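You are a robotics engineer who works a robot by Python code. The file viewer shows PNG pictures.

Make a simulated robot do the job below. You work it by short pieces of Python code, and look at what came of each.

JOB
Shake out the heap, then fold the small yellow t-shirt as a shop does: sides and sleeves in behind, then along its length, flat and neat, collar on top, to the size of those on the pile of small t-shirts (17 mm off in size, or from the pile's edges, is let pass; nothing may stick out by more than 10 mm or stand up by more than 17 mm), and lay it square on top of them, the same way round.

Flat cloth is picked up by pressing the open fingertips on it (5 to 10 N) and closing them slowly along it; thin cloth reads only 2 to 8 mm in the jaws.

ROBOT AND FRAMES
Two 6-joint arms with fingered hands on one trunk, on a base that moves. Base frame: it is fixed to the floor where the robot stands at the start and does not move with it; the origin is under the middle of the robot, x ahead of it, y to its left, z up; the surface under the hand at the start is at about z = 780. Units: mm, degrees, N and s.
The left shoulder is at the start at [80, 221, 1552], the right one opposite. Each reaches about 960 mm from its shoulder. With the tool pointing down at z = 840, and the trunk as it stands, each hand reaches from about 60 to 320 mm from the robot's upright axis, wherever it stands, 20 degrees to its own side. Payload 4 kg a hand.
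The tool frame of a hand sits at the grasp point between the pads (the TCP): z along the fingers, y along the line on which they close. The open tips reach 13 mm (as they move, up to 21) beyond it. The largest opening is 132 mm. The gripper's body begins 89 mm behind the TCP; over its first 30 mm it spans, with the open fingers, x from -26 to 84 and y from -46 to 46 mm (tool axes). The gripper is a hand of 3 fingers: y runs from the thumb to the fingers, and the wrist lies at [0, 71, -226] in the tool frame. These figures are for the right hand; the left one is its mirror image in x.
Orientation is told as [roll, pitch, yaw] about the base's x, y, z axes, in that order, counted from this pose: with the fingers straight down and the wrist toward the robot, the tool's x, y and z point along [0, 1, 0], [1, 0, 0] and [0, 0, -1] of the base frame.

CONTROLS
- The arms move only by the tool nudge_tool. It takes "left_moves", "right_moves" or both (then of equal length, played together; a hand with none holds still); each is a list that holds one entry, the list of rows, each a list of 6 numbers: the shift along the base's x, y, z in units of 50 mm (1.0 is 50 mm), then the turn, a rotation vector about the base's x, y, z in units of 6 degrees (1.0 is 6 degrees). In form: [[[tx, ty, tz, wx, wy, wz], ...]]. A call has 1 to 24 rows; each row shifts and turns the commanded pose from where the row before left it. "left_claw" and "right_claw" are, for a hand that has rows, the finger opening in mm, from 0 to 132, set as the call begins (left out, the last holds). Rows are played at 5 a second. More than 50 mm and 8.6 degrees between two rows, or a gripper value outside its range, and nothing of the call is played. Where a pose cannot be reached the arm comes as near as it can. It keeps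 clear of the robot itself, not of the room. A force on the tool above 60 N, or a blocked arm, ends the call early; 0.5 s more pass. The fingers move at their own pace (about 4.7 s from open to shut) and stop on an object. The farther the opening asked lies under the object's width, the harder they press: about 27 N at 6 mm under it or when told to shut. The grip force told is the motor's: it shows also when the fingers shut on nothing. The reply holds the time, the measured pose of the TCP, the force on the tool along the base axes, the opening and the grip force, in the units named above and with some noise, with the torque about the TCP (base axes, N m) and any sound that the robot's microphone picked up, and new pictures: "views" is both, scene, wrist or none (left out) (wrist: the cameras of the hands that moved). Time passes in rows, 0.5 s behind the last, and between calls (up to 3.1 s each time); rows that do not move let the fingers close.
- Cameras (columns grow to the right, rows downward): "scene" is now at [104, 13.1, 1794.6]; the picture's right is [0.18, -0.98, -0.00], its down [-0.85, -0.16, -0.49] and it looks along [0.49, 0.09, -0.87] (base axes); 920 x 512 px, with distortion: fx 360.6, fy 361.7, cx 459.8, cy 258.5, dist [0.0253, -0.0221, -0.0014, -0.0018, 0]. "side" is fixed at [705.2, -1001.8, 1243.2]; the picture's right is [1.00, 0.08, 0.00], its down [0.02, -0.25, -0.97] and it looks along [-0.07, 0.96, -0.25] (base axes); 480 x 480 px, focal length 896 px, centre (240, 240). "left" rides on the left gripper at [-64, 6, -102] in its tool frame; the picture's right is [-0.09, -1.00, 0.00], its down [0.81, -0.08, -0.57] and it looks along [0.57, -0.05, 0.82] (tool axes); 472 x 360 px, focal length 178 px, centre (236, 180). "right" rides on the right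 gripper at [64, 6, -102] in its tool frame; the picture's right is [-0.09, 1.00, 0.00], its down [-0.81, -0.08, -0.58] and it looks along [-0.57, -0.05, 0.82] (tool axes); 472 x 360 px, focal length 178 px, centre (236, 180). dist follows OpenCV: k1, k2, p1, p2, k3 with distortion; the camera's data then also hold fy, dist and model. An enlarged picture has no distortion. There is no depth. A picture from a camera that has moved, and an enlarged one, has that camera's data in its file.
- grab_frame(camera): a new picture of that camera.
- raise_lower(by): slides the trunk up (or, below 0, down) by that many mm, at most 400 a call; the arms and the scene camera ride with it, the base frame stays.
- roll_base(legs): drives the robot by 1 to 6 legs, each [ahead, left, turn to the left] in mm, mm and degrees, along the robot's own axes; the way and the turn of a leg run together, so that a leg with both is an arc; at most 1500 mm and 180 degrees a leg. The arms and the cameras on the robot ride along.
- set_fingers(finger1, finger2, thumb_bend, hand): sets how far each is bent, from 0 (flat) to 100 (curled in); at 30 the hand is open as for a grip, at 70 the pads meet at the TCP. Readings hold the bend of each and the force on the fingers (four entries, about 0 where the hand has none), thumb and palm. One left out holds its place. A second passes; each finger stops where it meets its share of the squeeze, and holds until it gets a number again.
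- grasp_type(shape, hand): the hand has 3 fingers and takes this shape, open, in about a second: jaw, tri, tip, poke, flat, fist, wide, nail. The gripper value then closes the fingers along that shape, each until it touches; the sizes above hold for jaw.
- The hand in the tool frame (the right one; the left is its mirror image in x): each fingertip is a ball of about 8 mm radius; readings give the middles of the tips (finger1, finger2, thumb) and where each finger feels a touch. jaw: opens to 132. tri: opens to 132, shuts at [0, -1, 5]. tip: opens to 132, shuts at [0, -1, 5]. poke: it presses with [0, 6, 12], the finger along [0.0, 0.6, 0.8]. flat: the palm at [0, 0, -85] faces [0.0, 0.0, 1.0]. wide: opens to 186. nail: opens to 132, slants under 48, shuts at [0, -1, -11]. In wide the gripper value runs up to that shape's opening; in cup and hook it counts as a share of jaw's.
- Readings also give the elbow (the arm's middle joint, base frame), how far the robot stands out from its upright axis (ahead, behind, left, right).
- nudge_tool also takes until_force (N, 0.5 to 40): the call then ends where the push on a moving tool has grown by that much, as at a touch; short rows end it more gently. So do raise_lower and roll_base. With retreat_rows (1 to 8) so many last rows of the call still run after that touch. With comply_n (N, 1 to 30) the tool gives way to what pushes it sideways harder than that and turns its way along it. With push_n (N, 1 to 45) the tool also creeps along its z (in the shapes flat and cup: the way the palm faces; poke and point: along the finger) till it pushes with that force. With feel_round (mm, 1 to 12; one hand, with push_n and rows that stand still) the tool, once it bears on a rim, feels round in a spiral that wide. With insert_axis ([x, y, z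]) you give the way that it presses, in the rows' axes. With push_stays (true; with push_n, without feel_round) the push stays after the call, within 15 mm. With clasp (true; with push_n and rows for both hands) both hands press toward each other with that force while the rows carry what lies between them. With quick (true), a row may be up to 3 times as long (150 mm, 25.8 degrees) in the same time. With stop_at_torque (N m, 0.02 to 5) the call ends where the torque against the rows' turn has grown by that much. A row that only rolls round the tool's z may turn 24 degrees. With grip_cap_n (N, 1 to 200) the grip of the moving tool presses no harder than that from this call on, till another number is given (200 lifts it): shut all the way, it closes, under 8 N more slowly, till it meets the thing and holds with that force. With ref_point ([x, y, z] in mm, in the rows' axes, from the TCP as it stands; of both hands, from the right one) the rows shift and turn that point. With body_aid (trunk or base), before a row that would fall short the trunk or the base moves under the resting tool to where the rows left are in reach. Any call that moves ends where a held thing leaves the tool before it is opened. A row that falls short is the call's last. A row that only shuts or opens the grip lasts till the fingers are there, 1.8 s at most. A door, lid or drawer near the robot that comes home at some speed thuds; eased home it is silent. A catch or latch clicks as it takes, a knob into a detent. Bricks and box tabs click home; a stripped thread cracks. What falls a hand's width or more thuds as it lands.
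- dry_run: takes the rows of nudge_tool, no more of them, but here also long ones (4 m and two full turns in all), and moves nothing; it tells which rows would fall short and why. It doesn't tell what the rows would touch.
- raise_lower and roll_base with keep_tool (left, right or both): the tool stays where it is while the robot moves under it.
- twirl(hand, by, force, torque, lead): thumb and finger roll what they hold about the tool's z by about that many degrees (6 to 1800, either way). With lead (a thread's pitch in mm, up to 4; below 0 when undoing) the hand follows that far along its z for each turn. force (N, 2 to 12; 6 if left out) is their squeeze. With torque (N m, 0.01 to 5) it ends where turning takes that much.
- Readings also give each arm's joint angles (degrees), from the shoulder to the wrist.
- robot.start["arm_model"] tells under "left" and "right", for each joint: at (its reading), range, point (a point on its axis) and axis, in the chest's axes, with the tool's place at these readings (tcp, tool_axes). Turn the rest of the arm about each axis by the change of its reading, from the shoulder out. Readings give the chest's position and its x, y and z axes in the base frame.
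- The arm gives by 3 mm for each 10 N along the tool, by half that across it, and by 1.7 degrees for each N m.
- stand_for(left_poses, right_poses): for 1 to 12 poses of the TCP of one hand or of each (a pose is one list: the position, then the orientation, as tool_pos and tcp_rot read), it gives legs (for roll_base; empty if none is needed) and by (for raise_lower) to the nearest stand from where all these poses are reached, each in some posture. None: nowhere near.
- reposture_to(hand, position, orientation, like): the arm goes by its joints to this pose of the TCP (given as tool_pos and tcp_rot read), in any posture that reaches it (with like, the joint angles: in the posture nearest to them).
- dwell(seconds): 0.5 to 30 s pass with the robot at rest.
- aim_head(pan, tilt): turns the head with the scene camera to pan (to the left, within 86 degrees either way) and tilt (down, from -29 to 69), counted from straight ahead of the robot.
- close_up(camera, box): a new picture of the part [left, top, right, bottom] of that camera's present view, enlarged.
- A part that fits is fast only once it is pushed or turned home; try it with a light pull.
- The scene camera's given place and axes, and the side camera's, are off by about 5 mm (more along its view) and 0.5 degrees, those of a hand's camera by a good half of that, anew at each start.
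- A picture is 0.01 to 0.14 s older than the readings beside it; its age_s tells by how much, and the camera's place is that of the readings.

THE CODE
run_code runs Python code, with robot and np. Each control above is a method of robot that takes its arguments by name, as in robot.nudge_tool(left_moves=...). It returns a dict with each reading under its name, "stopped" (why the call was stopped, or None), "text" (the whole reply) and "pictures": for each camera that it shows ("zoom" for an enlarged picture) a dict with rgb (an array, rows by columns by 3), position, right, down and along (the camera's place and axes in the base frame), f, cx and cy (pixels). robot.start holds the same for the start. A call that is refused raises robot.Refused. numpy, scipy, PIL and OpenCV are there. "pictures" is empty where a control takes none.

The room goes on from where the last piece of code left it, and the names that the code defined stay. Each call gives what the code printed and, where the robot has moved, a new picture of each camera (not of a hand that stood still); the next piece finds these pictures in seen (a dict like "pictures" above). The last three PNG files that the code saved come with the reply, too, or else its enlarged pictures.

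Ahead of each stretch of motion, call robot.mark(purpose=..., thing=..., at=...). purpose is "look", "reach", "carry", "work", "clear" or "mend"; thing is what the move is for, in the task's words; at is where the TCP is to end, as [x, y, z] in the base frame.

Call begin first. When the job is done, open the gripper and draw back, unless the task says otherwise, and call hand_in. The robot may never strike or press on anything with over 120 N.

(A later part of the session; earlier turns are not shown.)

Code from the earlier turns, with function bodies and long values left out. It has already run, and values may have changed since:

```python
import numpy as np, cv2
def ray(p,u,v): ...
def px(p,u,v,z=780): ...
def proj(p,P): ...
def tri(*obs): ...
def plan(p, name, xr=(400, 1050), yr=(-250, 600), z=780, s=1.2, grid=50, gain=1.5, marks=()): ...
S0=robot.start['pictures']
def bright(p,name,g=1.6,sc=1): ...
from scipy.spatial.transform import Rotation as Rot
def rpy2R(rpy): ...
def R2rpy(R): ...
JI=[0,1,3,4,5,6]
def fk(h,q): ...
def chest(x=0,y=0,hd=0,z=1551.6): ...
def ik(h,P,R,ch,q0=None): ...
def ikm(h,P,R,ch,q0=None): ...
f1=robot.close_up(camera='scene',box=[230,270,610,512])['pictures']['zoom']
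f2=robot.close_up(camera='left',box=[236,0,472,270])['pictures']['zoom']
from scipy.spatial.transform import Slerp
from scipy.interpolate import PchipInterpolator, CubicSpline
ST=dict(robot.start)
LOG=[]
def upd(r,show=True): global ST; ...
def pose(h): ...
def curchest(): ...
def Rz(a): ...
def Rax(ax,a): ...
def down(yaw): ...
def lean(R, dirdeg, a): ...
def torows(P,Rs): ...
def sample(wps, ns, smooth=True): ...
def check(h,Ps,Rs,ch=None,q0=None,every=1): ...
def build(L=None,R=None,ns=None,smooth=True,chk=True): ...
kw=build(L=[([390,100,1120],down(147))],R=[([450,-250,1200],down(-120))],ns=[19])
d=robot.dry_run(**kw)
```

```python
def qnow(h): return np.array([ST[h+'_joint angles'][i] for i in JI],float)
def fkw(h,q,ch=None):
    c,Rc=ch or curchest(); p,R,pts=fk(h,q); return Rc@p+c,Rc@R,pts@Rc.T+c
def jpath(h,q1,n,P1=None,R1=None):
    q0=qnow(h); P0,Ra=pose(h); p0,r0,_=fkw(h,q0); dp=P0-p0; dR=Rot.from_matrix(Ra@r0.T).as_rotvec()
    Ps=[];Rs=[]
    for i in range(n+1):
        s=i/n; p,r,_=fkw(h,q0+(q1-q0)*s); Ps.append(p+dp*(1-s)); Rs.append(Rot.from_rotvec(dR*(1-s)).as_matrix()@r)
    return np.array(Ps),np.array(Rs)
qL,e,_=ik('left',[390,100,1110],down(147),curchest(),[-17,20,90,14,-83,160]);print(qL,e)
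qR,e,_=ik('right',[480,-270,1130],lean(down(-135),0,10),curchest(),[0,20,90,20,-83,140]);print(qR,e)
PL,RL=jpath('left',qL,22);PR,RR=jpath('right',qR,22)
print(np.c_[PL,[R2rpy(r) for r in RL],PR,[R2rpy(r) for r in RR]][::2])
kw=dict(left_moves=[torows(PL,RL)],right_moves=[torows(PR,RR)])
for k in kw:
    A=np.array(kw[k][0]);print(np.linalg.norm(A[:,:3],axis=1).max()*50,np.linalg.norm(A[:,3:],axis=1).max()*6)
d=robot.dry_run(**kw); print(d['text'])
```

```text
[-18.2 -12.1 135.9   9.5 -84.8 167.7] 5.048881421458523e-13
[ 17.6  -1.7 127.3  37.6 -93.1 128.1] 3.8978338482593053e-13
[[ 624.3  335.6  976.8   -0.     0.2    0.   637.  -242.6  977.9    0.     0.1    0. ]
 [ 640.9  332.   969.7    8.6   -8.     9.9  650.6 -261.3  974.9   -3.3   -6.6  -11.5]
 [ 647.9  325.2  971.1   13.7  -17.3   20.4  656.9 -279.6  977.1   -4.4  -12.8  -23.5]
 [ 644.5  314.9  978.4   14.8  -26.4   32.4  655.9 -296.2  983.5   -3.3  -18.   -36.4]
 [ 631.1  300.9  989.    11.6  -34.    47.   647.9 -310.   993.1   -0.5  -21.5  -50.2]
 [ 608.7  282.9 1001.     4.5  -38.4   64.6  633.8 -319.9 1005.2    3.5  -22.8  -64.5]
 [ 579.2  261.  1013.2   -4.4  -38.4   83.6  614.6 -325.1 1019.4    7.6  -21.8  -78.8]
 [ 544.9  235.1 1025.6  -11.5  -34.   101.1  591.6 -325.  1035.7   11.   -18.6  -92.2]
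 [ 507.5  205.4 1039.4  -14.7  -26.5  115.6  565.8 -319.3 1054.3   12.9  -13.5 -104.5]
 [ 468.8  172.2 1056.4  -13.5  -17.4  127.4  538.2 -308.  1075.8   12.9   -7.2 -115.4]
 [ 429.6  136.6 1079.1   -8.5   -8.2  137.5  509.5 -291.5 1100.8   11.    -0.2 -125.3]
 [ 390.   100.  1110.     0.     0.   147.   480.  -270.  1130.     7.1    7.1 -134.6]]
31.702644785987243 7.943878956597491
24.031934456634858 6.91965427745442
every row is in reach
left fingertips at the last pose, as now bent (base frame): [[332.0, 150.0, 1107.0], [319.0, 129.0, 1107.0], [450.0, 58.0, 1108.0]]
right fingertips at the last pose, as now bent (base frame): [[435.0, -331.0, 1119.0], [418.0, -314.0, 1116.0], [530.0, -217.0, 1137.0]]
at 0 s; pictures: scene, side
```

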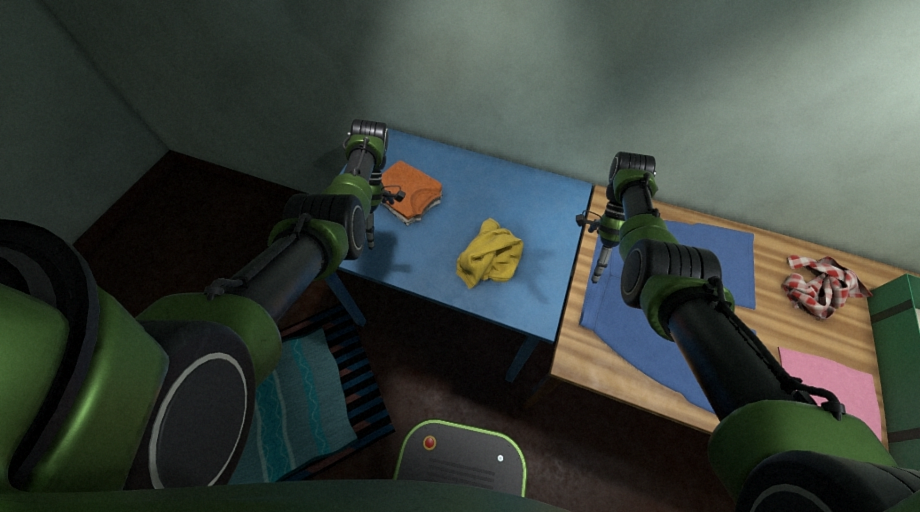

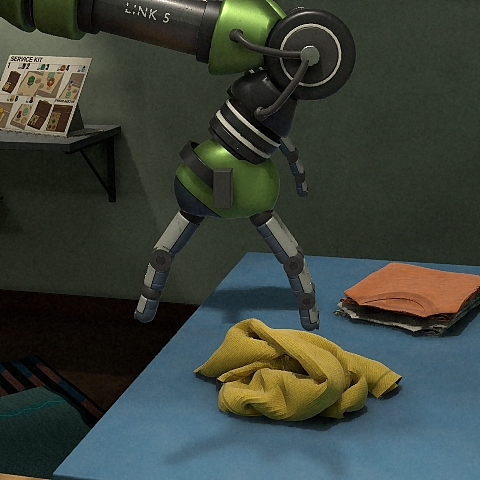

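```python
qL,e,_=ik('left',[390,100,1110],down(139),curchest(),qL)
PL,RL=jpath('left',qL,21);PR,RR=jpath('right',qR,21)
robot.mark(purpose='reach',thing='collar of the yellow t-shirt',at=[578,79,795])
r=upd(robot.nudge_tool(left_moves=[torows(PL,RL)],right_moves=[torows(PR,RR)],left_claw=44,right_claw=70))
r=upd(robot.roll_base(legs=[[176,58,-9]]))
r=upd(robot.raise_lower(by=-215))
print(r['text'])
```

```text
t 4.8 stopped None base [1.1, -1.9, 0.0] chest z 1551.6
  left [388.0, 99.0, 1111.6] [0.1, -0.2, 138.9] F [-0.4, -0.6, 0.1] w 44.0 g 0.0 q [-16.5, -11.7, 0.0, 135.9, 15.5, -87.1, 159.9]
  right [477.4, -270.5, 1131.3] [7.2, 7.1, -134.8] F [0.1, 0.0, -0.4] w 68.7 g 0.1 q [17.9, -2.1, 0.0, 128.0, 37.6, -93.3, 128.2]
t 7.2 stopped None base [180.1, 46.7, -9.1] chest z 1551.6
  left [578.1, 82.8, 1111.8] [0.0, -0.3, 130.0] F [-0.8, -0.8, -0.5] w 44.0 g 0.1 q [-16.5, -11.7, 0.0, 136.0, 15.5, -87.3, 159.8]
  right [609.9, -296.1, 1131.5] [7.2, 7.0, -143.5] F [0.4, -0.2, 0.0] w 68.7 g 0.1 q [17.8, -2.1, 0.0, 128.1, 37.6, -93.4, 128.2]
t 10.5 stopped None base [179.9, 46.6, -9.1] chest z 1336.6
  left [577.9, 82.9, 897.2] [0.1, -0.3, 130.0] F [-0.4, -0.1, 0.2] w 44.0 g 0.0 q [-16.5, -11.7, 0.0, 136.1, 15.5, -87.4, 159.8]
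  right [610.1, -296.1, 916.9] [7.2, 7.0, -143.5] F [0.1, 0.1, -0.1] w 68.7 g 0.0 q [17.7, -2.0, 0.0, 128.1, 37.5, -93.4, 128.3]
clock: 10.5
left_tool_pos: [577.9, 82.9, 897.2]
left_tcp_rot: [0.1, -0.3, 130.0]
left_contact_force: [-0.4, -0.1, 0.2]
left_torque: [0.03, -0.06, 0.02]
left_width: 44.0
left_grasp_force: 0.0
left_shape: jaw
left_bend: [57.0, 57.0, 57.0]
left_finger forces: [0.0, 0.0, 0.1, 0.1, 0.0, 0.0]
left_fingertips: [[-11.8, 30.0, 4.4], [12.3, 30.1, 5.7], [0.7, -30.7, 4.2]]
left_joint angles: [-16.5, -11.7, 0.0, 136.1, 15.5, -87.4, 159.8]
left_elbow: [257.0, 267.0, 962.0]
right_tool_pos: [610.1, -296.1, 916.9]
right_tcp_rot: [7.2, 7.0, -143.5]
right_contact_force: [0.1, 0.1, -0.1]
right_torque: [-0.02, 0.0, 0.0]
right_width: 68.7
right_grasp_force: 0.0
right_shape: jaw
right_bend: [49.0, 49.0, 49.0]
right_finger forces: [0.0, 0.1, 0.0, 0.1, 0.1, 0.0]
right_fingertips: [[12.0, 42.8, 5.3], [-12.8, 43.5, 4.8], [0.7, -42.8, 4.5]]
right_joint angles: [17.7, -2.0, 0.0, 128.1, 37.5, -93.4, 128.3]
right_elbow: [246.0, -197.0, 961.0]
trunk travel left (down, up): [-589.0, 251.0]
robot x, y, heading: [179.9, 46.6, -9.1]
stands out: [530.0, 290.0, 310.0, 380.0]
chest position: [180.9, 43.8, 1336.6]
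chest axes: [[0.9881, -0.154, -0.0012], [0.154, 0.9881, 0.0002], [0.0011, -0.0004, 1.0]]
head pan, tilt: [10.6, 60.2]
at 11 s; pictures: scene, right, left, side
```

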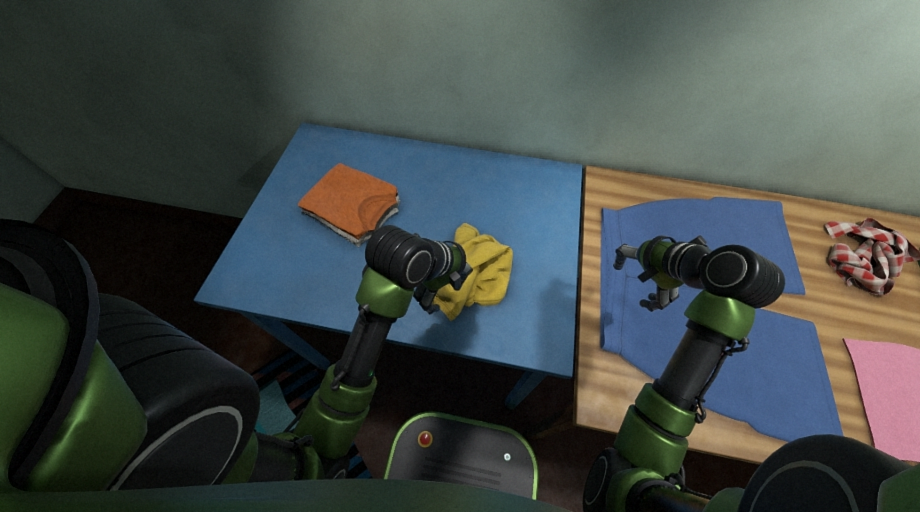

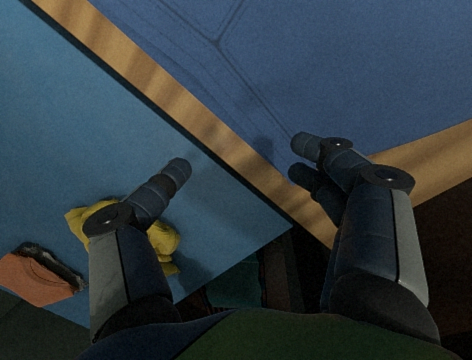

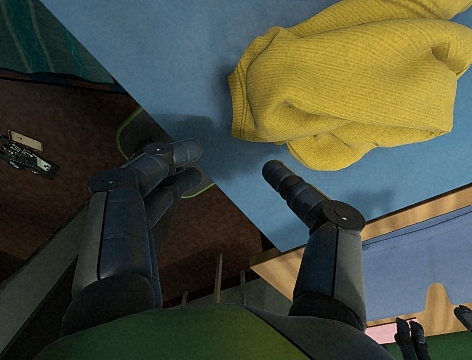

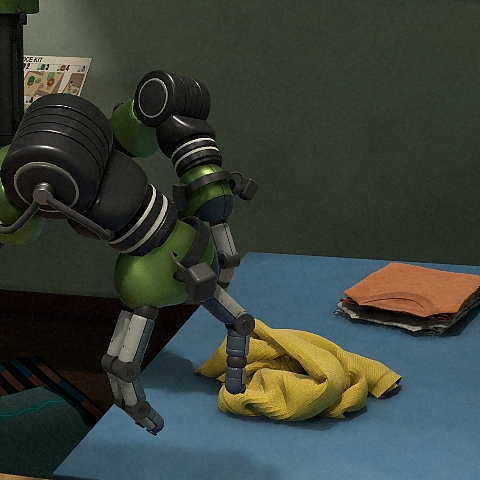

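```python
def Z(cam,box): return robot.close_up(camera=cam,box=box)['pictures']['zoom']
S1=dict(seen)
pile1=Z('scene',[285,155,415,250])
plan(pile1,'a.png',xr=(720,1060),yr=(190,530),z=818,s=2.6,grid=20)
l1=Z('left',[200,10,400,180]); bright(l1,'b.png',1.5,2)
print({k:v for k,v in l1.items() if k!='rgb'},l1['rgb'].shape)
plan(S1['left'],'c.png',xr=(520,740),yr=(-40,180),z=788,s=4,grid=20)
for uv in [(302,124),(584,165),(573,373),(196,300)]: print(px(S1['scene'],*uv))
```

```text
{'position': array([623.5, 128.5, 999.1]), 'right': array([ 0.7, -0.7, -0. ]), 'down': array([-0.6, -0.6,  0.6]), 'along': array([-0.4, -0.4, -0.8]), 'f': 376.4, 'cx': 100.5, 'cy': 360.0, 'age_s': 0.04} (360, 472, 3)
[1215.6  576.8  780. ]
[1067.7 -305.3  780. ]
[ 459.6 -197.6  780. ]
[602.9 678.  780. ]
at 11 s; pictures: a.png, b.png, c.png
```

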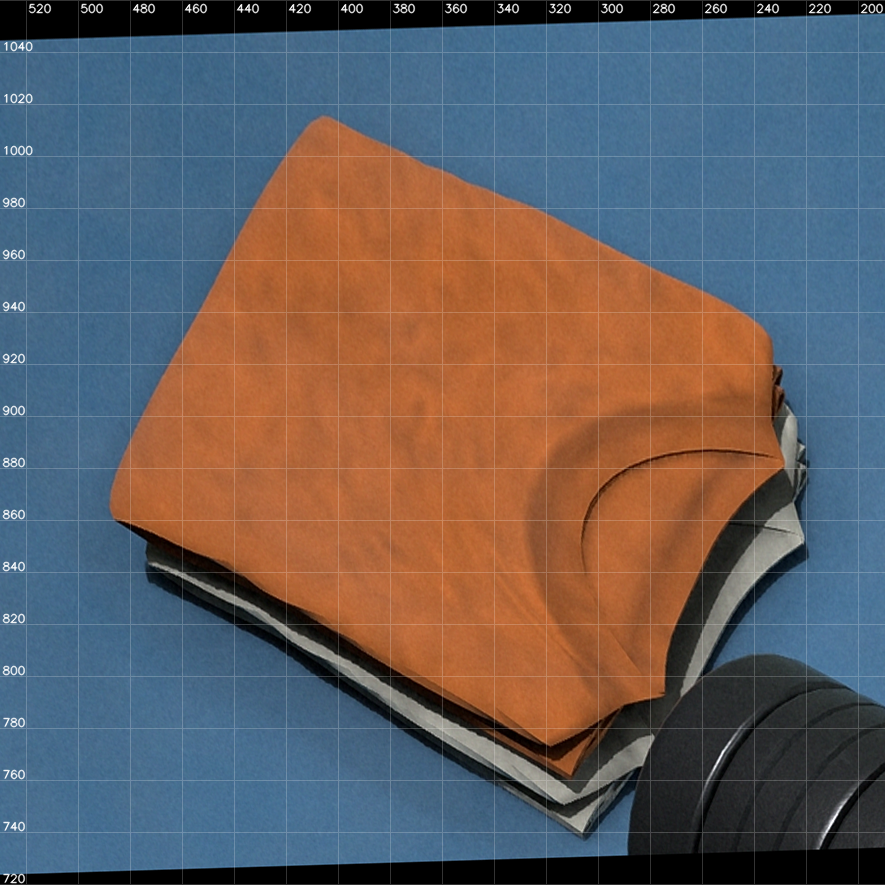

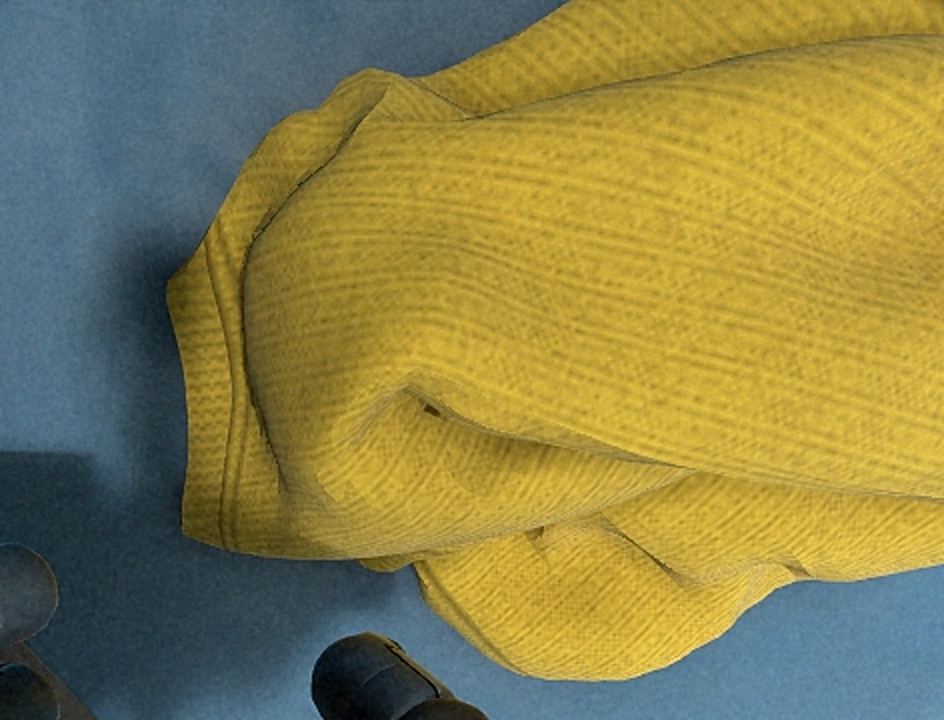

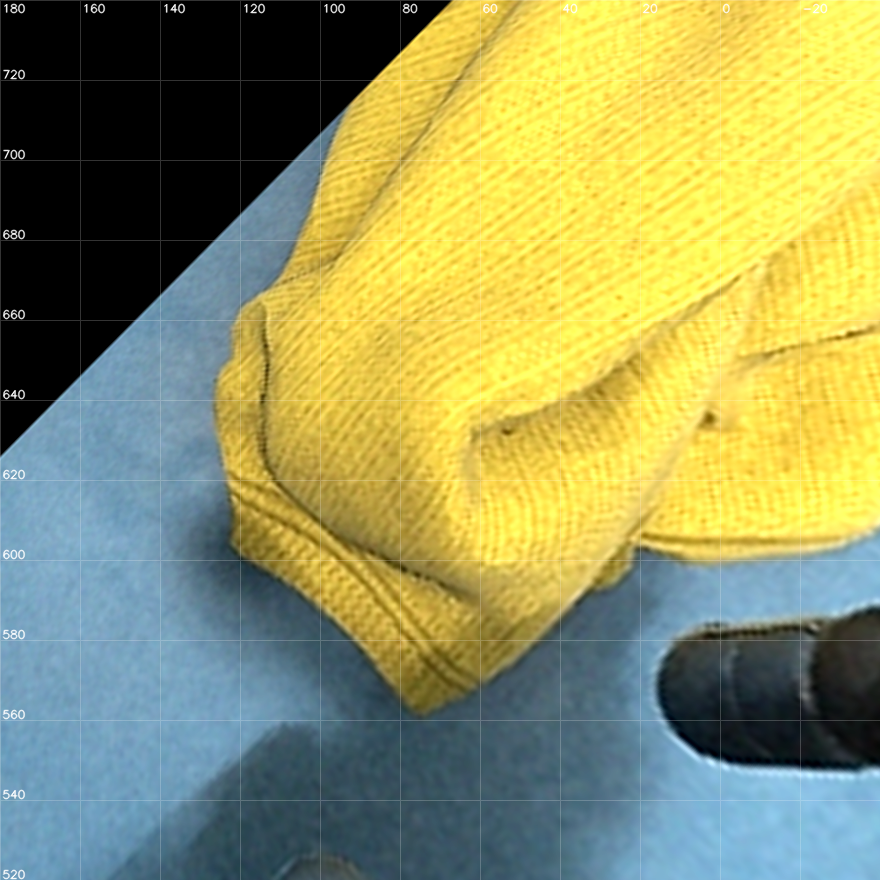

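```python
STILL=[0,0,0,0,0,0]
robot.mark(purpose='reach',thing='collar of the yellow t-shirt',at=[574,85,794])
kw=build(L=[([573,86,808],down(134))],ns=[5])
r=upd(robot.nudge_tool(**kw))
r=upd(robot.nudge_tool(left_moves=[[[0,0,-0.06,0,0,0]]*8],until_force=5,views='wrist'))
print(r['left_finger forces'],r['left_fingertips'])
pre=r['pictures']['left']
r=upd(robot.nudge_tool(left_moves=[[STILL]*9],left_claw=0,push_n=7))
print(r['text'])
bright(pre,'a.png',1.5,2)
```

```text
left rows 5 max step 18 mm 0.8 deg ikerr 0.0 qend [-17. -18. 125.  14. -70. 159.]
t 12.0 stopped None base [179.9, 46.6, -9.1] chest z 1336.6
  left [573.3, 85.8, 807.6] [-0.2, 0.2, 134.1] F [-0.6, -0.1, 0.3] w 44.0 g 0.1 q [-17.4, -18.4, 0.0, 125.5, 13.3, -69.1, 159.9]
  right [610.2, -296.1, 916.4] [7.2, 7.0, -143.5] F [-0.2, 0.2, 0.1] w 68.7 g 0.0 q [17.7, -2.1, 0.0, 128.0, 37.5, -93.4, 128.3]
t 13.7 stopped stopped in row 6 (left hand): the force on the tool changed by as much as was asked; the commanded pose now lies on the row's line, as far along as the tool got base [179.9, 46.6, -9.1] chest z 1336.5
  left [574.1, 85.6, 797.8] [-0.1, 0.4, 134.1] F [-0.7, -1.2, 2.2] w 44.2 g 0.1 q [-17.3, -18.6, 0.0, 124.1, 13.6, -67.2, 159.3]
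  right [610.6, -296.2, 915.9] [7.1, 7.0, -143.5] F [0.2, 0.1, 0.1] w 68.7 g 0.1 q [17.7, -2.0, 0.0, 127.9, 37.5, -93.4, 128.3]
[0.1, 0.0, 0.0, 0.1, 0.0, 0.1] [[-11.8, 30.0, 4.4], [12.3, 30.1, 5.7], [0.7, -30.7, 4.2]]
t 17.9 stopped None base [179.9, 46.6, -9.1] chest z 1336.6
  left [574.0, 85.6, 795.2] [-0.2, 0.4, 134.1] F [1.2, -0.6, 6.4] w 0.0 g 26.8 q [-17.3, -18.7, 0.0, 123.6, 13.6, -66.7, 159.2]
  right [610.4, -296.2, 916.0] [7.1, 7.0, -143.5] F [0.0, -0.1, -0.5] w 68.7 g 0.1 q [17.7, -2.0, 0.0, 127.9, 37.5, -93.3, 128.3]
clock: 17.9
left_tool_pos: [574.0, 85.6, 795.2]
left_tcp_rot: [-0.2, 0.4, 134.1]
left_contact_force: [1.2, -0.6, 6.4]
left_mean force: [0.33, -0.26, 5.2]
left_torque: [0.04, -0.12, 0.03]
left_width: 0.0
left_grasp_force: 26.8
left_shape: jaw
left_bend: [72.0, 72.0, 73.0]
left_finger forces: [0.0, 0.1, 0.1, 0.1, 0.0, 0.0]
left_fingertips: [[-11.9, 2.1, 3.7], [11.4, 1.9, 4.8], [0.0, -7.0, 3.0]]
left_joint angles: [-17.3, -18.7, 0.0, 123.6, 13.6, -66.7, 159.2]
left_elbow: [217.0, 287.0, 969.0]
right_tool_pos: [610.4, -296.2, 916.0]
right_tcp_rot: [7.1, 7.0, -143.5]
right_contact_force: [0.0, -0.1, -0.5]
right_mean force: [-0.02, -0.13, -0.15]
right_torque: [0.01, -0.03, 0.01]
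right_width: 68.7
right_grasp_force: 0.1
right_shape: jaw
right_bend: [49.0, 49.0, 49.0]
right_finger forces: [0.1, 0.0, 0.0, 0.0, 0.1, 0.0]
right_fingertips: [[12.0, 42.8, 5.3], [-12.8, 43.5, 4.8], [0.7, -42.8, 4.5]]
right_joint angles: [17.7, -2.0, 0.0, 127.9, 37.5, -93.3, 128.3]
right_elbow: [246.0, -197.0, 961.0]
left joints allow a turn about the tool's z of: [80.0, -10.0]
trunk travel left (down, up): [-589.0, 251.0]
robot x, y, heading: [179.9, 46.6, -9.1]
stands out: [530.0, 290.0, 310.0, 380.0]
chest position: [180.8, 43.6, 1336.6]
chest axes: [[0.9881, -0.154, -0.0011], [0.154, 0.9881, 0.0004], [0.001, -0.0005, 1.0]]
head pan, tilt: [10.6, 60.2]
at 18 s; pictures: scene, left, side, a.png
```

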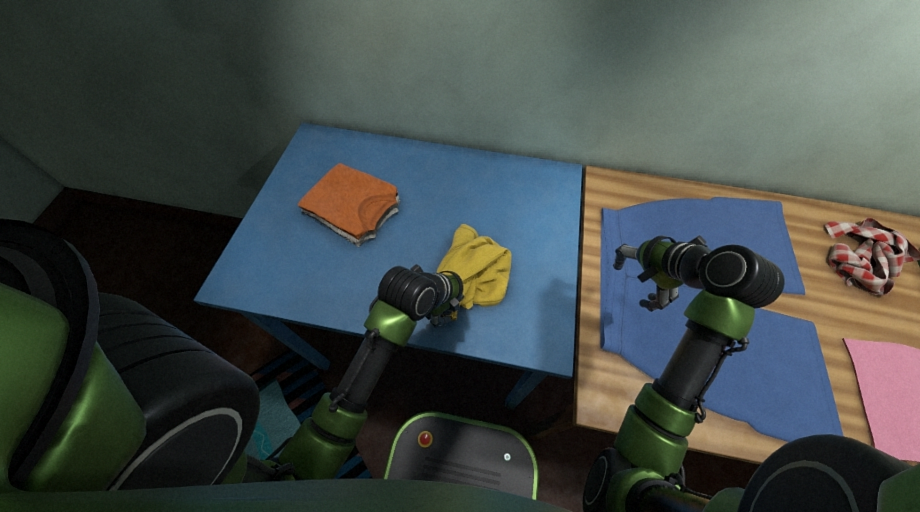

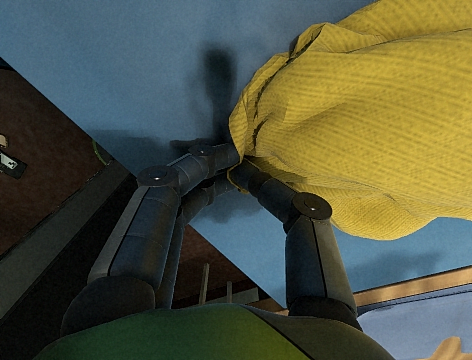

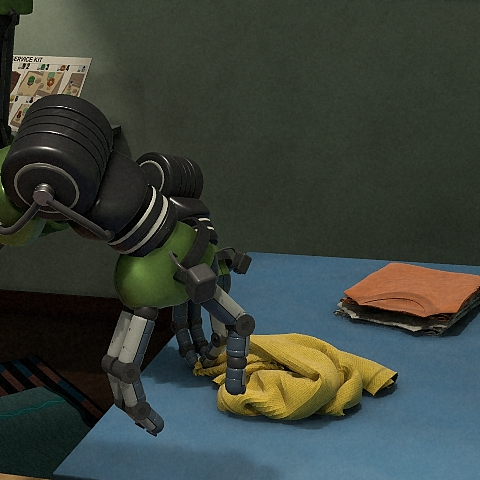

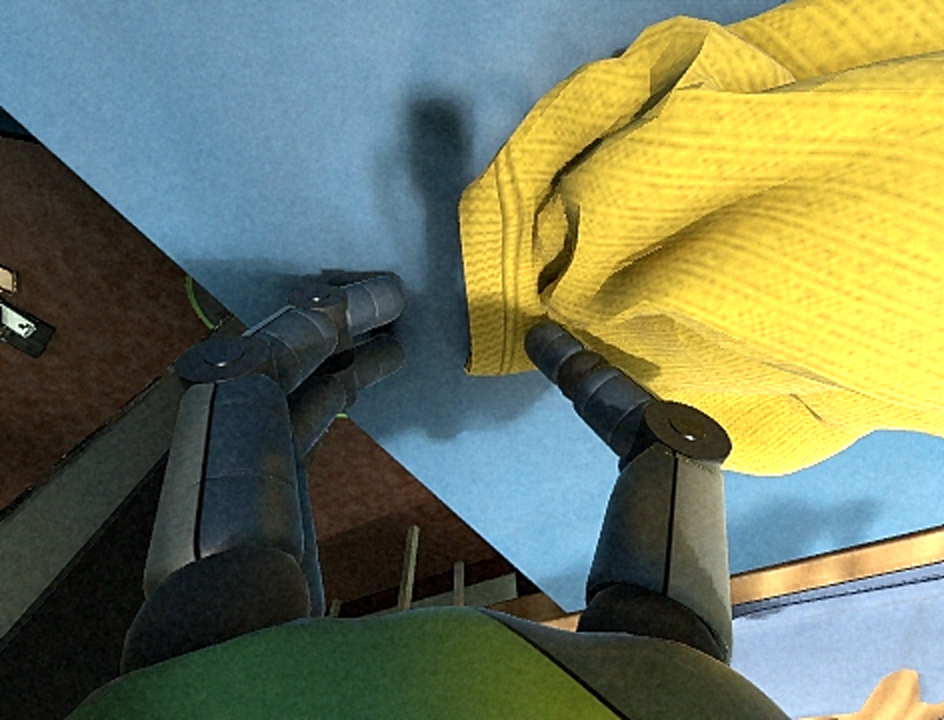

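```python
z=Z('left',[190,115,300,205]); bright(z,'a.png',2,2)
Rl=lean(down(120),-20,55)
kw=build(L=[([590,80,880],down(132)),([660,70,1080],lean(down(125),-20,25)),([700,60,1290],Rl)],ns=[4,7,7])
print(robot.dry_run(**kw)['text'])
```

```text
left rows 18 max step 32 mm 4.3 deg ikerr 31.3 qend [ -7.  36. 147.  31. -99. 152.]
left hand would fall short: row 11, 12, 13, 14, 15, 16, 17, 18 (row 11: joint 3 at its end (1 is at the shoulder); short by 28.0 mm and 3.0 degrees; the last pose is in reach with the trunk moved by 200.0 mm; with body_aid the robot looks for a place from which the rows are in reach)
left fingertips at the last pose, as now bent (base frame): [[709.0, 68.0, 1290.0], [694.0, 54.0, 1278.0], [703.0, 55.0, 1290.0]]
at 18 s; pictures: scene, side, a.png
```

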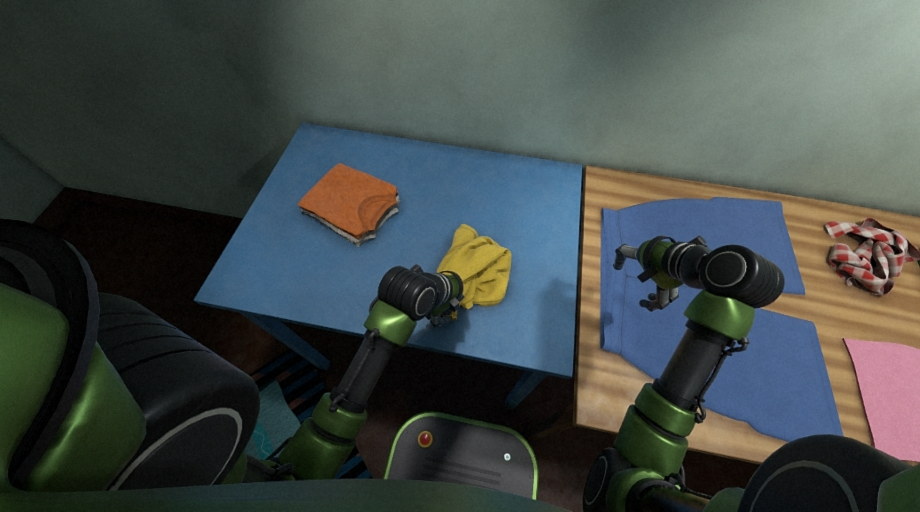

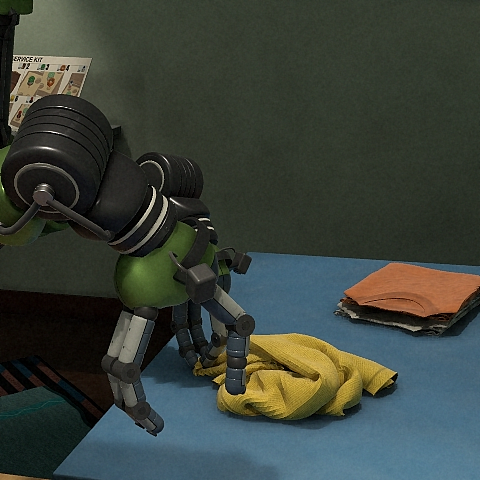

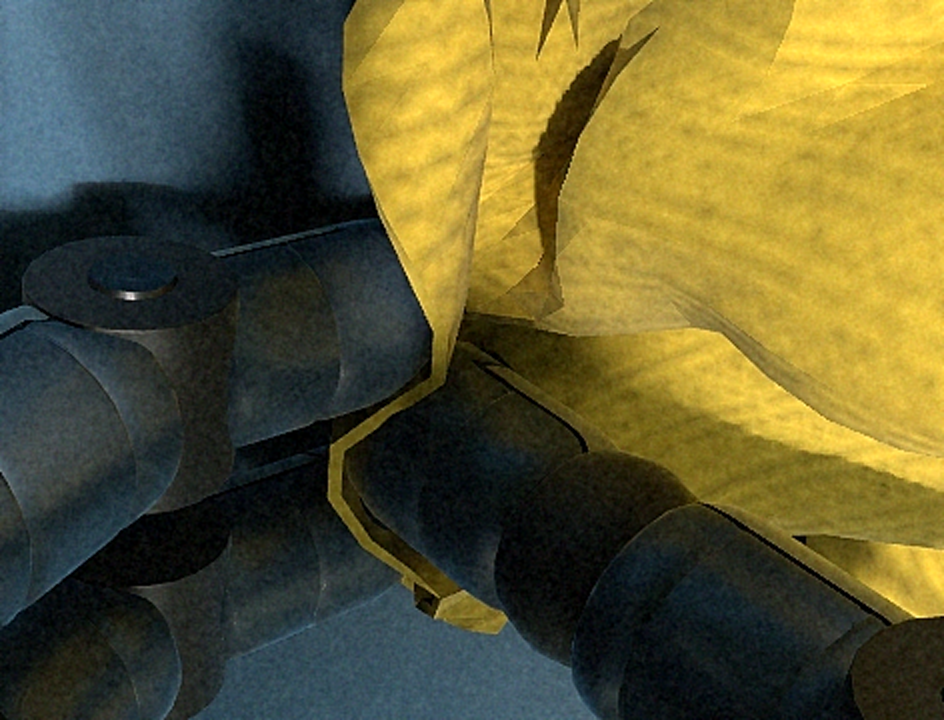

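```python
for x,ln,yaw in [(740,55,120),(760,60,120),(760,70,110),(740,75,100),(780,50,125)]:
    Rl=lean(down(yaw),-25,ln)
    kw=build(L=[([600,80,880],down(132)),([x-40,60,1080],lean(down((132+yaw)/2),-25,ln*0.5)),([x,40,1290],Rl)],ns=[4,7,7])
    print(x,ln,yaw,robot.dry_run(**kw)['text'].split('\n')[0])
```

```text
left rows 18 max step 34 mm 4.0 deg ikerr 0.0 qend [ -8.  30. 146.  30. -87. 150.]
740 55 120 every row is in reach
left rows 18 max step 36 mm 4.4 deg ikerr 0.0 qend [ -6.  27. 144.  32. -78. 145.]
760 60 120 every row is in reach
left rows 18 max step 36 mm 5.2 deg ikerr 0.0 qend [ -4.  21. 144.  42. -69. 128.]
760 70 110 every row is in reach
left rows 18 max step 34 mm 5.8 deg ikerr 1.1 qend [ -4.  17. 147.  48. -70. 115.]
740 75 100 left hand would fall short: row 14, 15, 16, 17, 18 (row 14: joint 3 at its end (1 is at the shoulder); short by 21.0 mm and 4.0 degrees; the last pose is in reach with the trunk moved by 50.0 mm; with body_aid the robot looks for a place from which the rows are in reach)
left rows 18 max step 39 mm 3.6 deg ikerr 0.0 qend [ -7.  35. 138.  28. -88. 154.]
780 50 125 every row is in reach
at 18 s; pictures: scene, side
```

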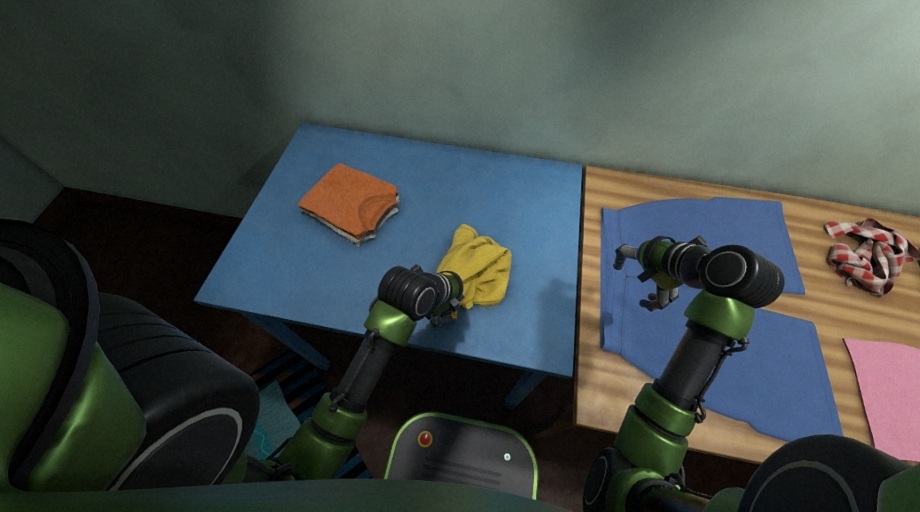

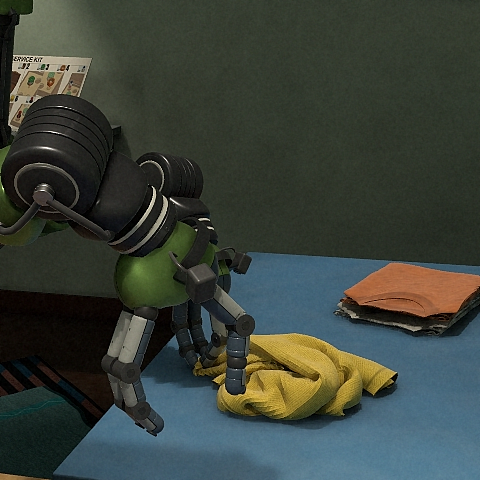

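```python
robot.mark(purpose='work',thing='lift the yellow t-shirt to shake it out',at=[780,40,1290])
Rl=lean(down(125),-25,50)
kw=build(L=[([600,80,880],down(132)),([730,55,1080],lean(down(128),-25,25)),([780,40,1290],Rl)],ns=[4,7,7])
r=upd(robot.nudge_tool(**kw))
```

```text
left rows 18 max step 38 mm 3.6 deg ikerr 0.0 qend [ -7.  35. 138.  28. -88. 154.]
t 23.0 stopped None base [179.9, 46.6, -9.1] chest z 1336.6
  left [778.8, 40.2, 1287.7] [-30.7, 41.1, 113.3] F [0.7, -0.3, -0.3] w 0.0 g 26.7 q [-7.2, 35.1, 0.0, 139.2, 27.5, -89.1, 154.7]
  right [610.3, -296.2, 916.1] [7.1, 7.0, -143.5] F [0.1, -0.4, 0.0] w 68.7 g 0.1 q [17.8, -2.2, 0.0, 128.2, 37.6, -93.4, 128.2]
at 23 s; pictures: scene, left, side
```

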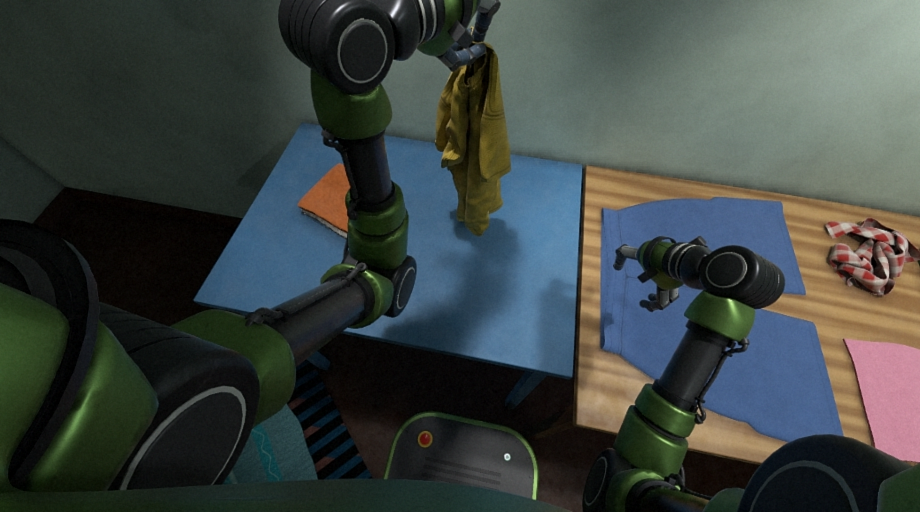

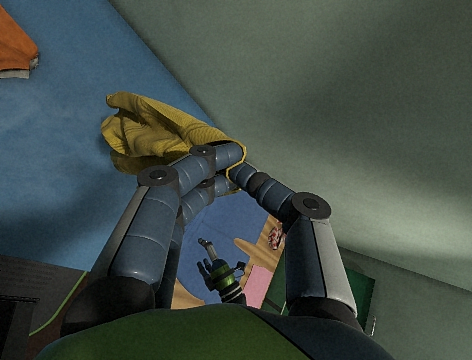

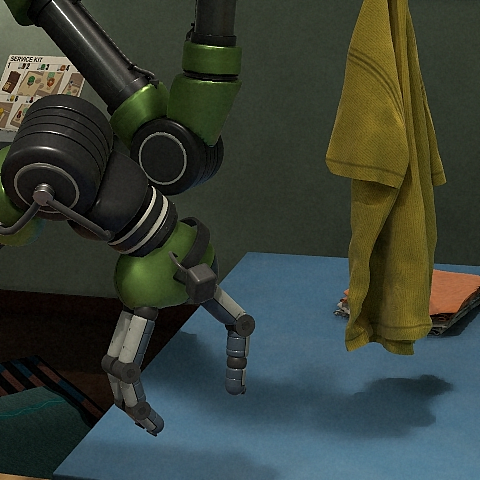

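```python
h1=Z('scene',[415,30,535,135]); h2=Z('scene',[415,110,535,240]); h3=Z('side',[290,0,480,200])
bright(h1,'a.png',2.4,1.5);bright(h2,'b.png',2.4,1.5);bright(h3,'c.png',2.2,1.8)
```

```text
at 26 s; pictures: a.png, b.png, c.png
```

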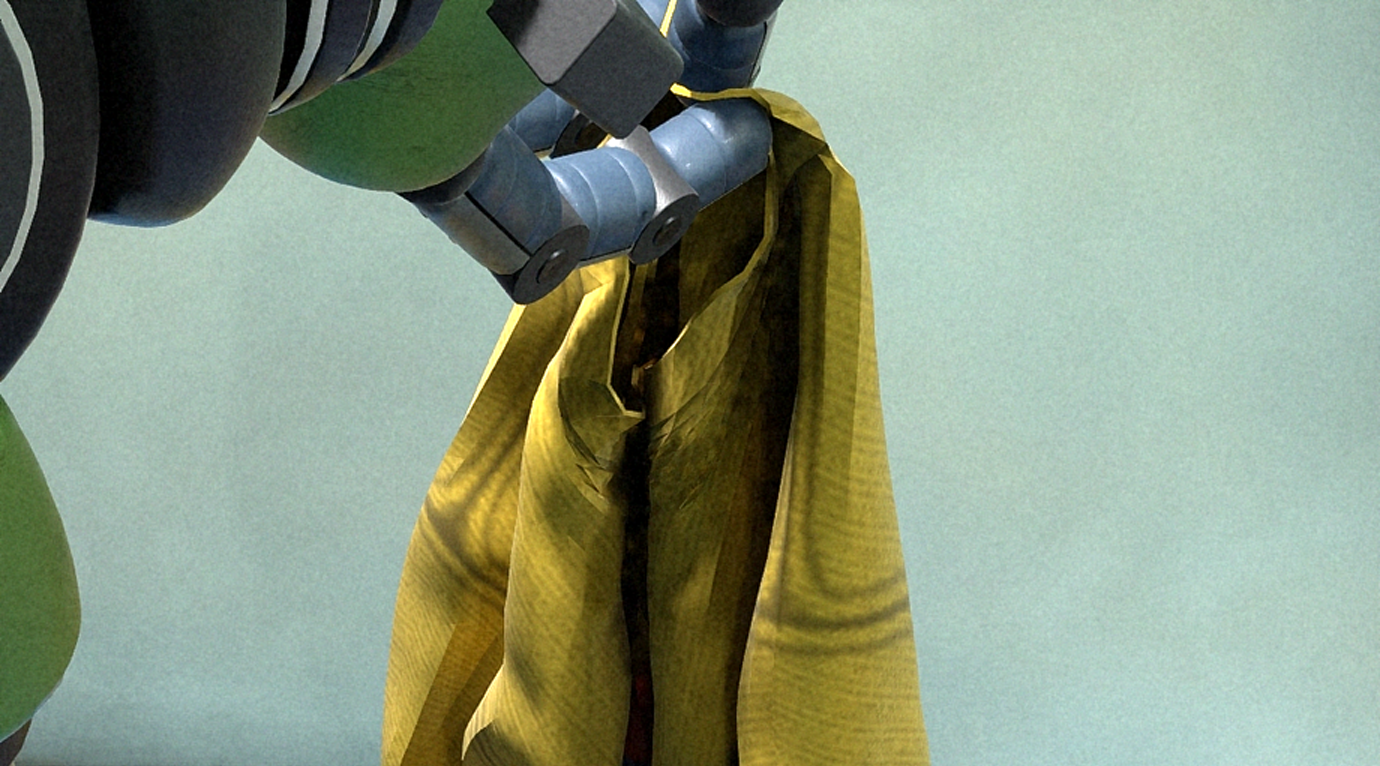

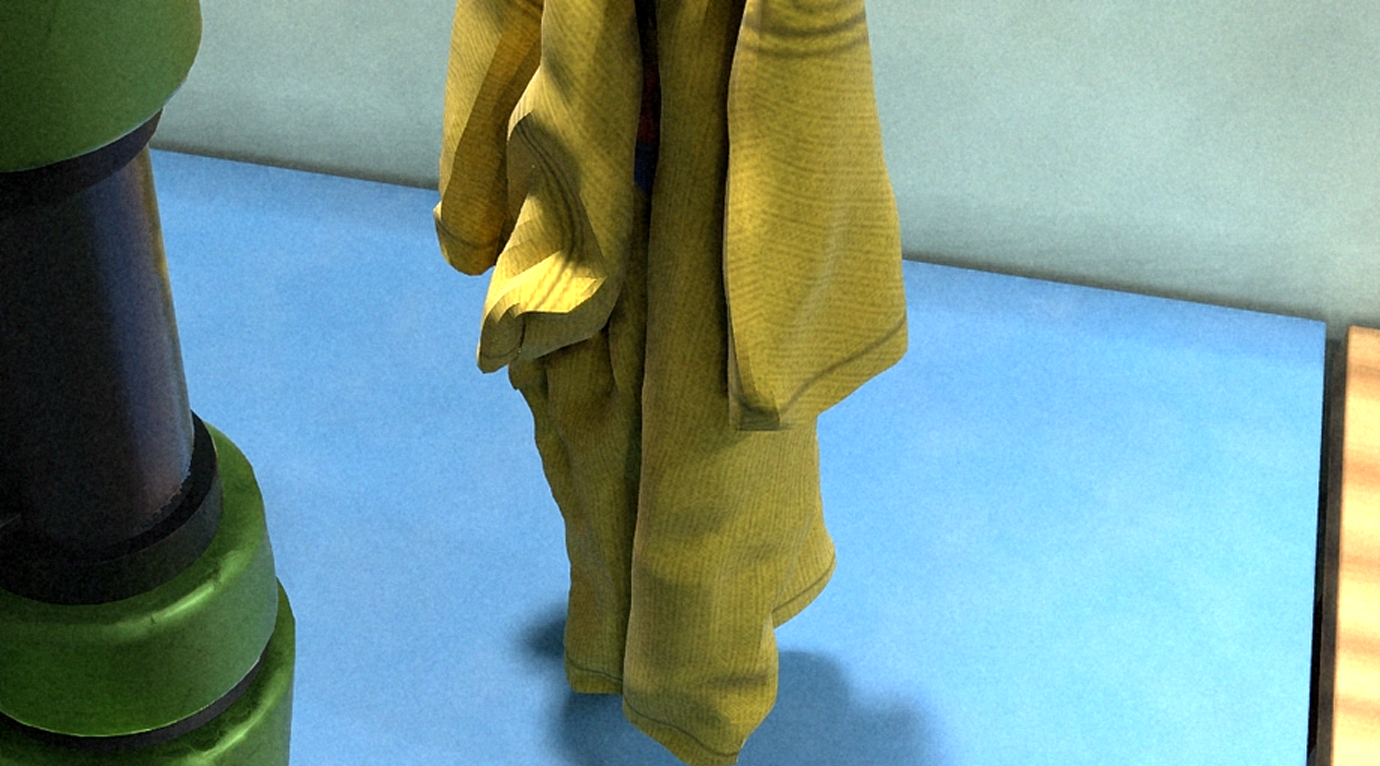

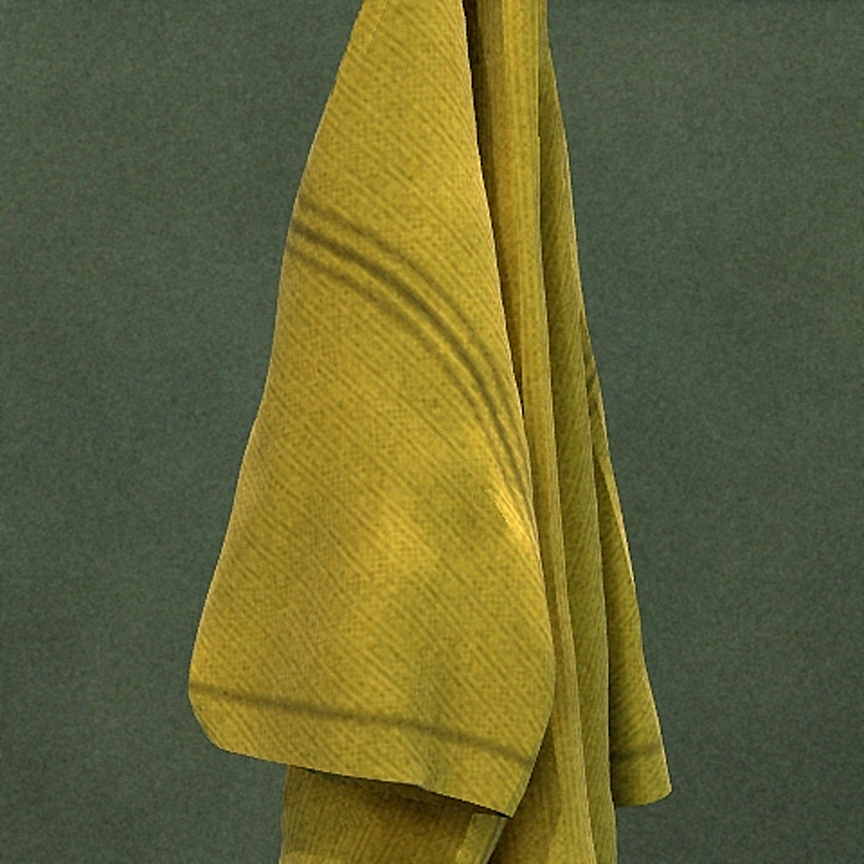

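```python
print('B shoulder',tri((h1,790/1.5,612/1.5),(h3,293/1.8,228/1.8)))
print('B cuff top',tri((h2,735/1.5,428/1.5),(h3,220/1.8,748/1.8)))
print('B cuff low',tri((h2,906/1.5,355/1.5),(h3,512/1.8,817/1.8)))
print('A cuff',tri((h2,436/1.5,212/1.5),(h3,670/1.8,795/1.8)))
print('A shoulder?',px(h1,428/1.5,500/1.5,1150),px(h1,428/1.5,500/1.5,1130))
print('shorts',px(S1['scene'],602,210),px(S1['scene'],601,348),'wood edge',px(S1['scene'],586,167),px(S1['scene'],577,424))
O=np.array([457,-196.5]);U=np.array([0.987,-0.162]);V=np.array([0.162,0.987])
def uv(P): P=np.array(P)[:2]-O; return np.array([P@U,P@V])
def xy(u,v,z=None):
    p=O+u*U+v*V
    return p if z is None else np.r_[p,z]
print(uv(px(S1['scene'],602,210)),uv(px(S1['scene'],601,348)))
c0,Rc0=curchest()
for dz in (150,215):
  ch=(c0+[0,0,dz],Rc0)
  for yaw,ld,ln in [(0,-20,60),(-25,-20,60),(-25,-20,75),(-40,-30,70),(-25,-50,70)]:
    R=lean(down(yaw),ld,ln)
    q,e,pts=ikm('left',[760,60,1290],R,ch,[0,20,100,0,-90,0]); print(dz,yaw,ld,ln,q,round(e,1),'toolx',R[:,0].round(2).tolist())
print(pose('left')[1][:,0].round(2).tolist())
```

```text
B shoulder (array([ 749.7,   11. , 1198.6]), [5.850734810605542, 5.850734810605533])
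B cuff top (array([ 734.1,   12.3, 1062.1]), [4.229929734664098, 4.229929734664006])
B cuff low (array([ 796.6,  -45.3, 1047.8]), [7.880487340781292, 7.880487340780875])
A cuff (array([ 864.9,  117.8, 1029.2]), [1.4708434495992797, 1.4708434495995442])
A shoulder? [ 858.5   95.8 1150. ] [ 885.4   98.3 1130. ]
shorts [ 901.5 -331.9  780. ] [ 516.1 -266.9  780. ] wood edge [1059.8 -310.1  780. ] [ 359.4 -193.1  780. ]
[460.7 -61.6] [ 69.7 -59.9]
150 0 -20 60 [ -10.2   11.8  137.9   15.8 -115.    24. ] 46.5 toolx [0.16, 0.94, -0.3]
150 -25 -20 60 [ -15.    10.8  138.    -5.8 -115.    -3.6] 53.4 toolx [0.38, 0.92, 0.08]
150 -25 -20 75 [ -15.5   11.   140.4   -6.3 -115.    -3. ] 5.9 toolx [0.36, 0.93, 0.08]
150 -40 -30 70 [ -10.4   11.4  139.6   -0.6 -115.   -17.2] 19.4 toolx [0.54, 0.82, 0.16]
150 -25 -50 70 [   5.1   13.2  131.    43.9 -115.     0.1] 34.6 toolx [0.6, 0.69, -0.4]
215 0 -20 60 [ -10.2    8.7  133.9   14.9 -115.    22.2] 20.4 toolx [0.16, 0.94, -0.3]
215 -25 -20 60 [ -15.     8.   134.    -5.3 -115.    -2.9] 27.0 toolx [0.38, 0.92, 0.08]
215 -25 -20 75 [ -15.5    3.1  136.6   -5.9 -104.9   -1.7] 0.0 toolx [0.36, 0.93, 0.08]
215 -40 -30 70 [ -10.6    6.7  135.8   -1.  -111.6  -17.1] 0.0 toolx [0.54, 0.82, 0.16]
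215 -25 -50 70 [   4.9    9.8  126.9   40.2 -115.    -5.7] 13.2 toolx [0.6, 0.69, -0.4]
[-0.66, -0.65, -0.38]
at 26 s; pictures: none, as the robot has not moved
```

```python
robot.mark(purpose='work',thing='turn the hanging yellow t-shirt so its back faces the robot',at=[760,60,1290])
r=upd(robot.raise_lower(by=215,keep_tool='left'))
Rl=lean(down(-5),-15,72)
qL,e,_=ikm('left',[760,70,1290],Rl,curchest(),[-10,5,135,0,-105,15]);print(qL,e)
PL,RL=jpath('left',qL,20)
print(np.c_[PL,RL[:,:,0]*100,RL[:,:,2]*100][::2])
rows=torows(PL,RL);A=np.array(rows);print(np.linalg.norm(A[:,:3],axis=1).max()*50,np.linalg.norm(A[:,3:],axis=1).max()*6)
kw=build(L=[([760,70,1290],Rl)],ns=[20])
print(robot.dry_run(**kw)['text'])
```

```text
t 30.1 stopped None base [179.9, 46.6, -9.1] chest z 1551.3
  left [779.1, 40.5, 1286.6] [-30.6, 41.1, 113.3] F [0.3, -0.3, -0.9] w 0.0 g 27.1 q [-7.2, 1.4, 0.0, 132.5, 34.8, -54.1, 132.9]
  right [610.4, -296.4, 1131.1] [7.2, 7.0, -143.5] F [0.2, -0.2, -0.3] w 68.7 g 0.1 q [17.8, -2.1, 0.0, 128.1, 37.6, -93.4, 128.2]
[ -13.5    4.7  136.9    2.6 -108.8   14.8] 3.872154626608289e-13
[[ 779.1   40.5 1286.6  -65.8  -64.8  -38.4   69.1  -31.8  -64.9]
 [ 783.6   56.2 1282.1  -62.9  -50.8  -58.8   74.8  -18.8  -63.7]
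 [ 787.4   70.  1282.   -58.6  -32.1  -74.5   80.    -8.1  -59.4]
 [ 790.1   80.8 1285.2  -52.8  -10.1  -84.3   84.8   -0.3  -53.1]
 [ 791.6   88.  1290.1  -45.8   13.2  -87.9   88.9    4.   -45.7]
 [ 791.6   91.3 1295.3  -37.5   36.1  -85.4   92.2    5.   -38.3]
 [ 789.9   91.1 1299.5  -28.    56.8  -77.4   94.7    2.8  -32.2]
 [ 786.2   87.9 1301.6  -17.3   73.9  -65.1   96.    -2.1  -27.9]
 [ 780.2   82.7 1300.8   -5.6   86.6  -49.7   96.1   -8.8  -26.1]
 [ 771.6   76.4 1296.9    7.    94.1  -33.    94.8  -16.6  -27.2]
 [ 760.    70.  1290.    20.3   96.5  -16.5   91.9  -24.6  -30.9]]
8.84023872861011 7.533579695087189
left rows 20 max step 2 mm 6.8 deg ikerr 0.0 qend [ -13.    5.  137.    3. -109.   15.]
every row is in reach
left fingertips at the last pose, as now bent (base frame): [[761.0, 58.0, 1294.0], [767.0, 81.0, 1290.0], [759.0, 69.0, 1286.0]]
at 30 s; pictures: scene, right, side
```

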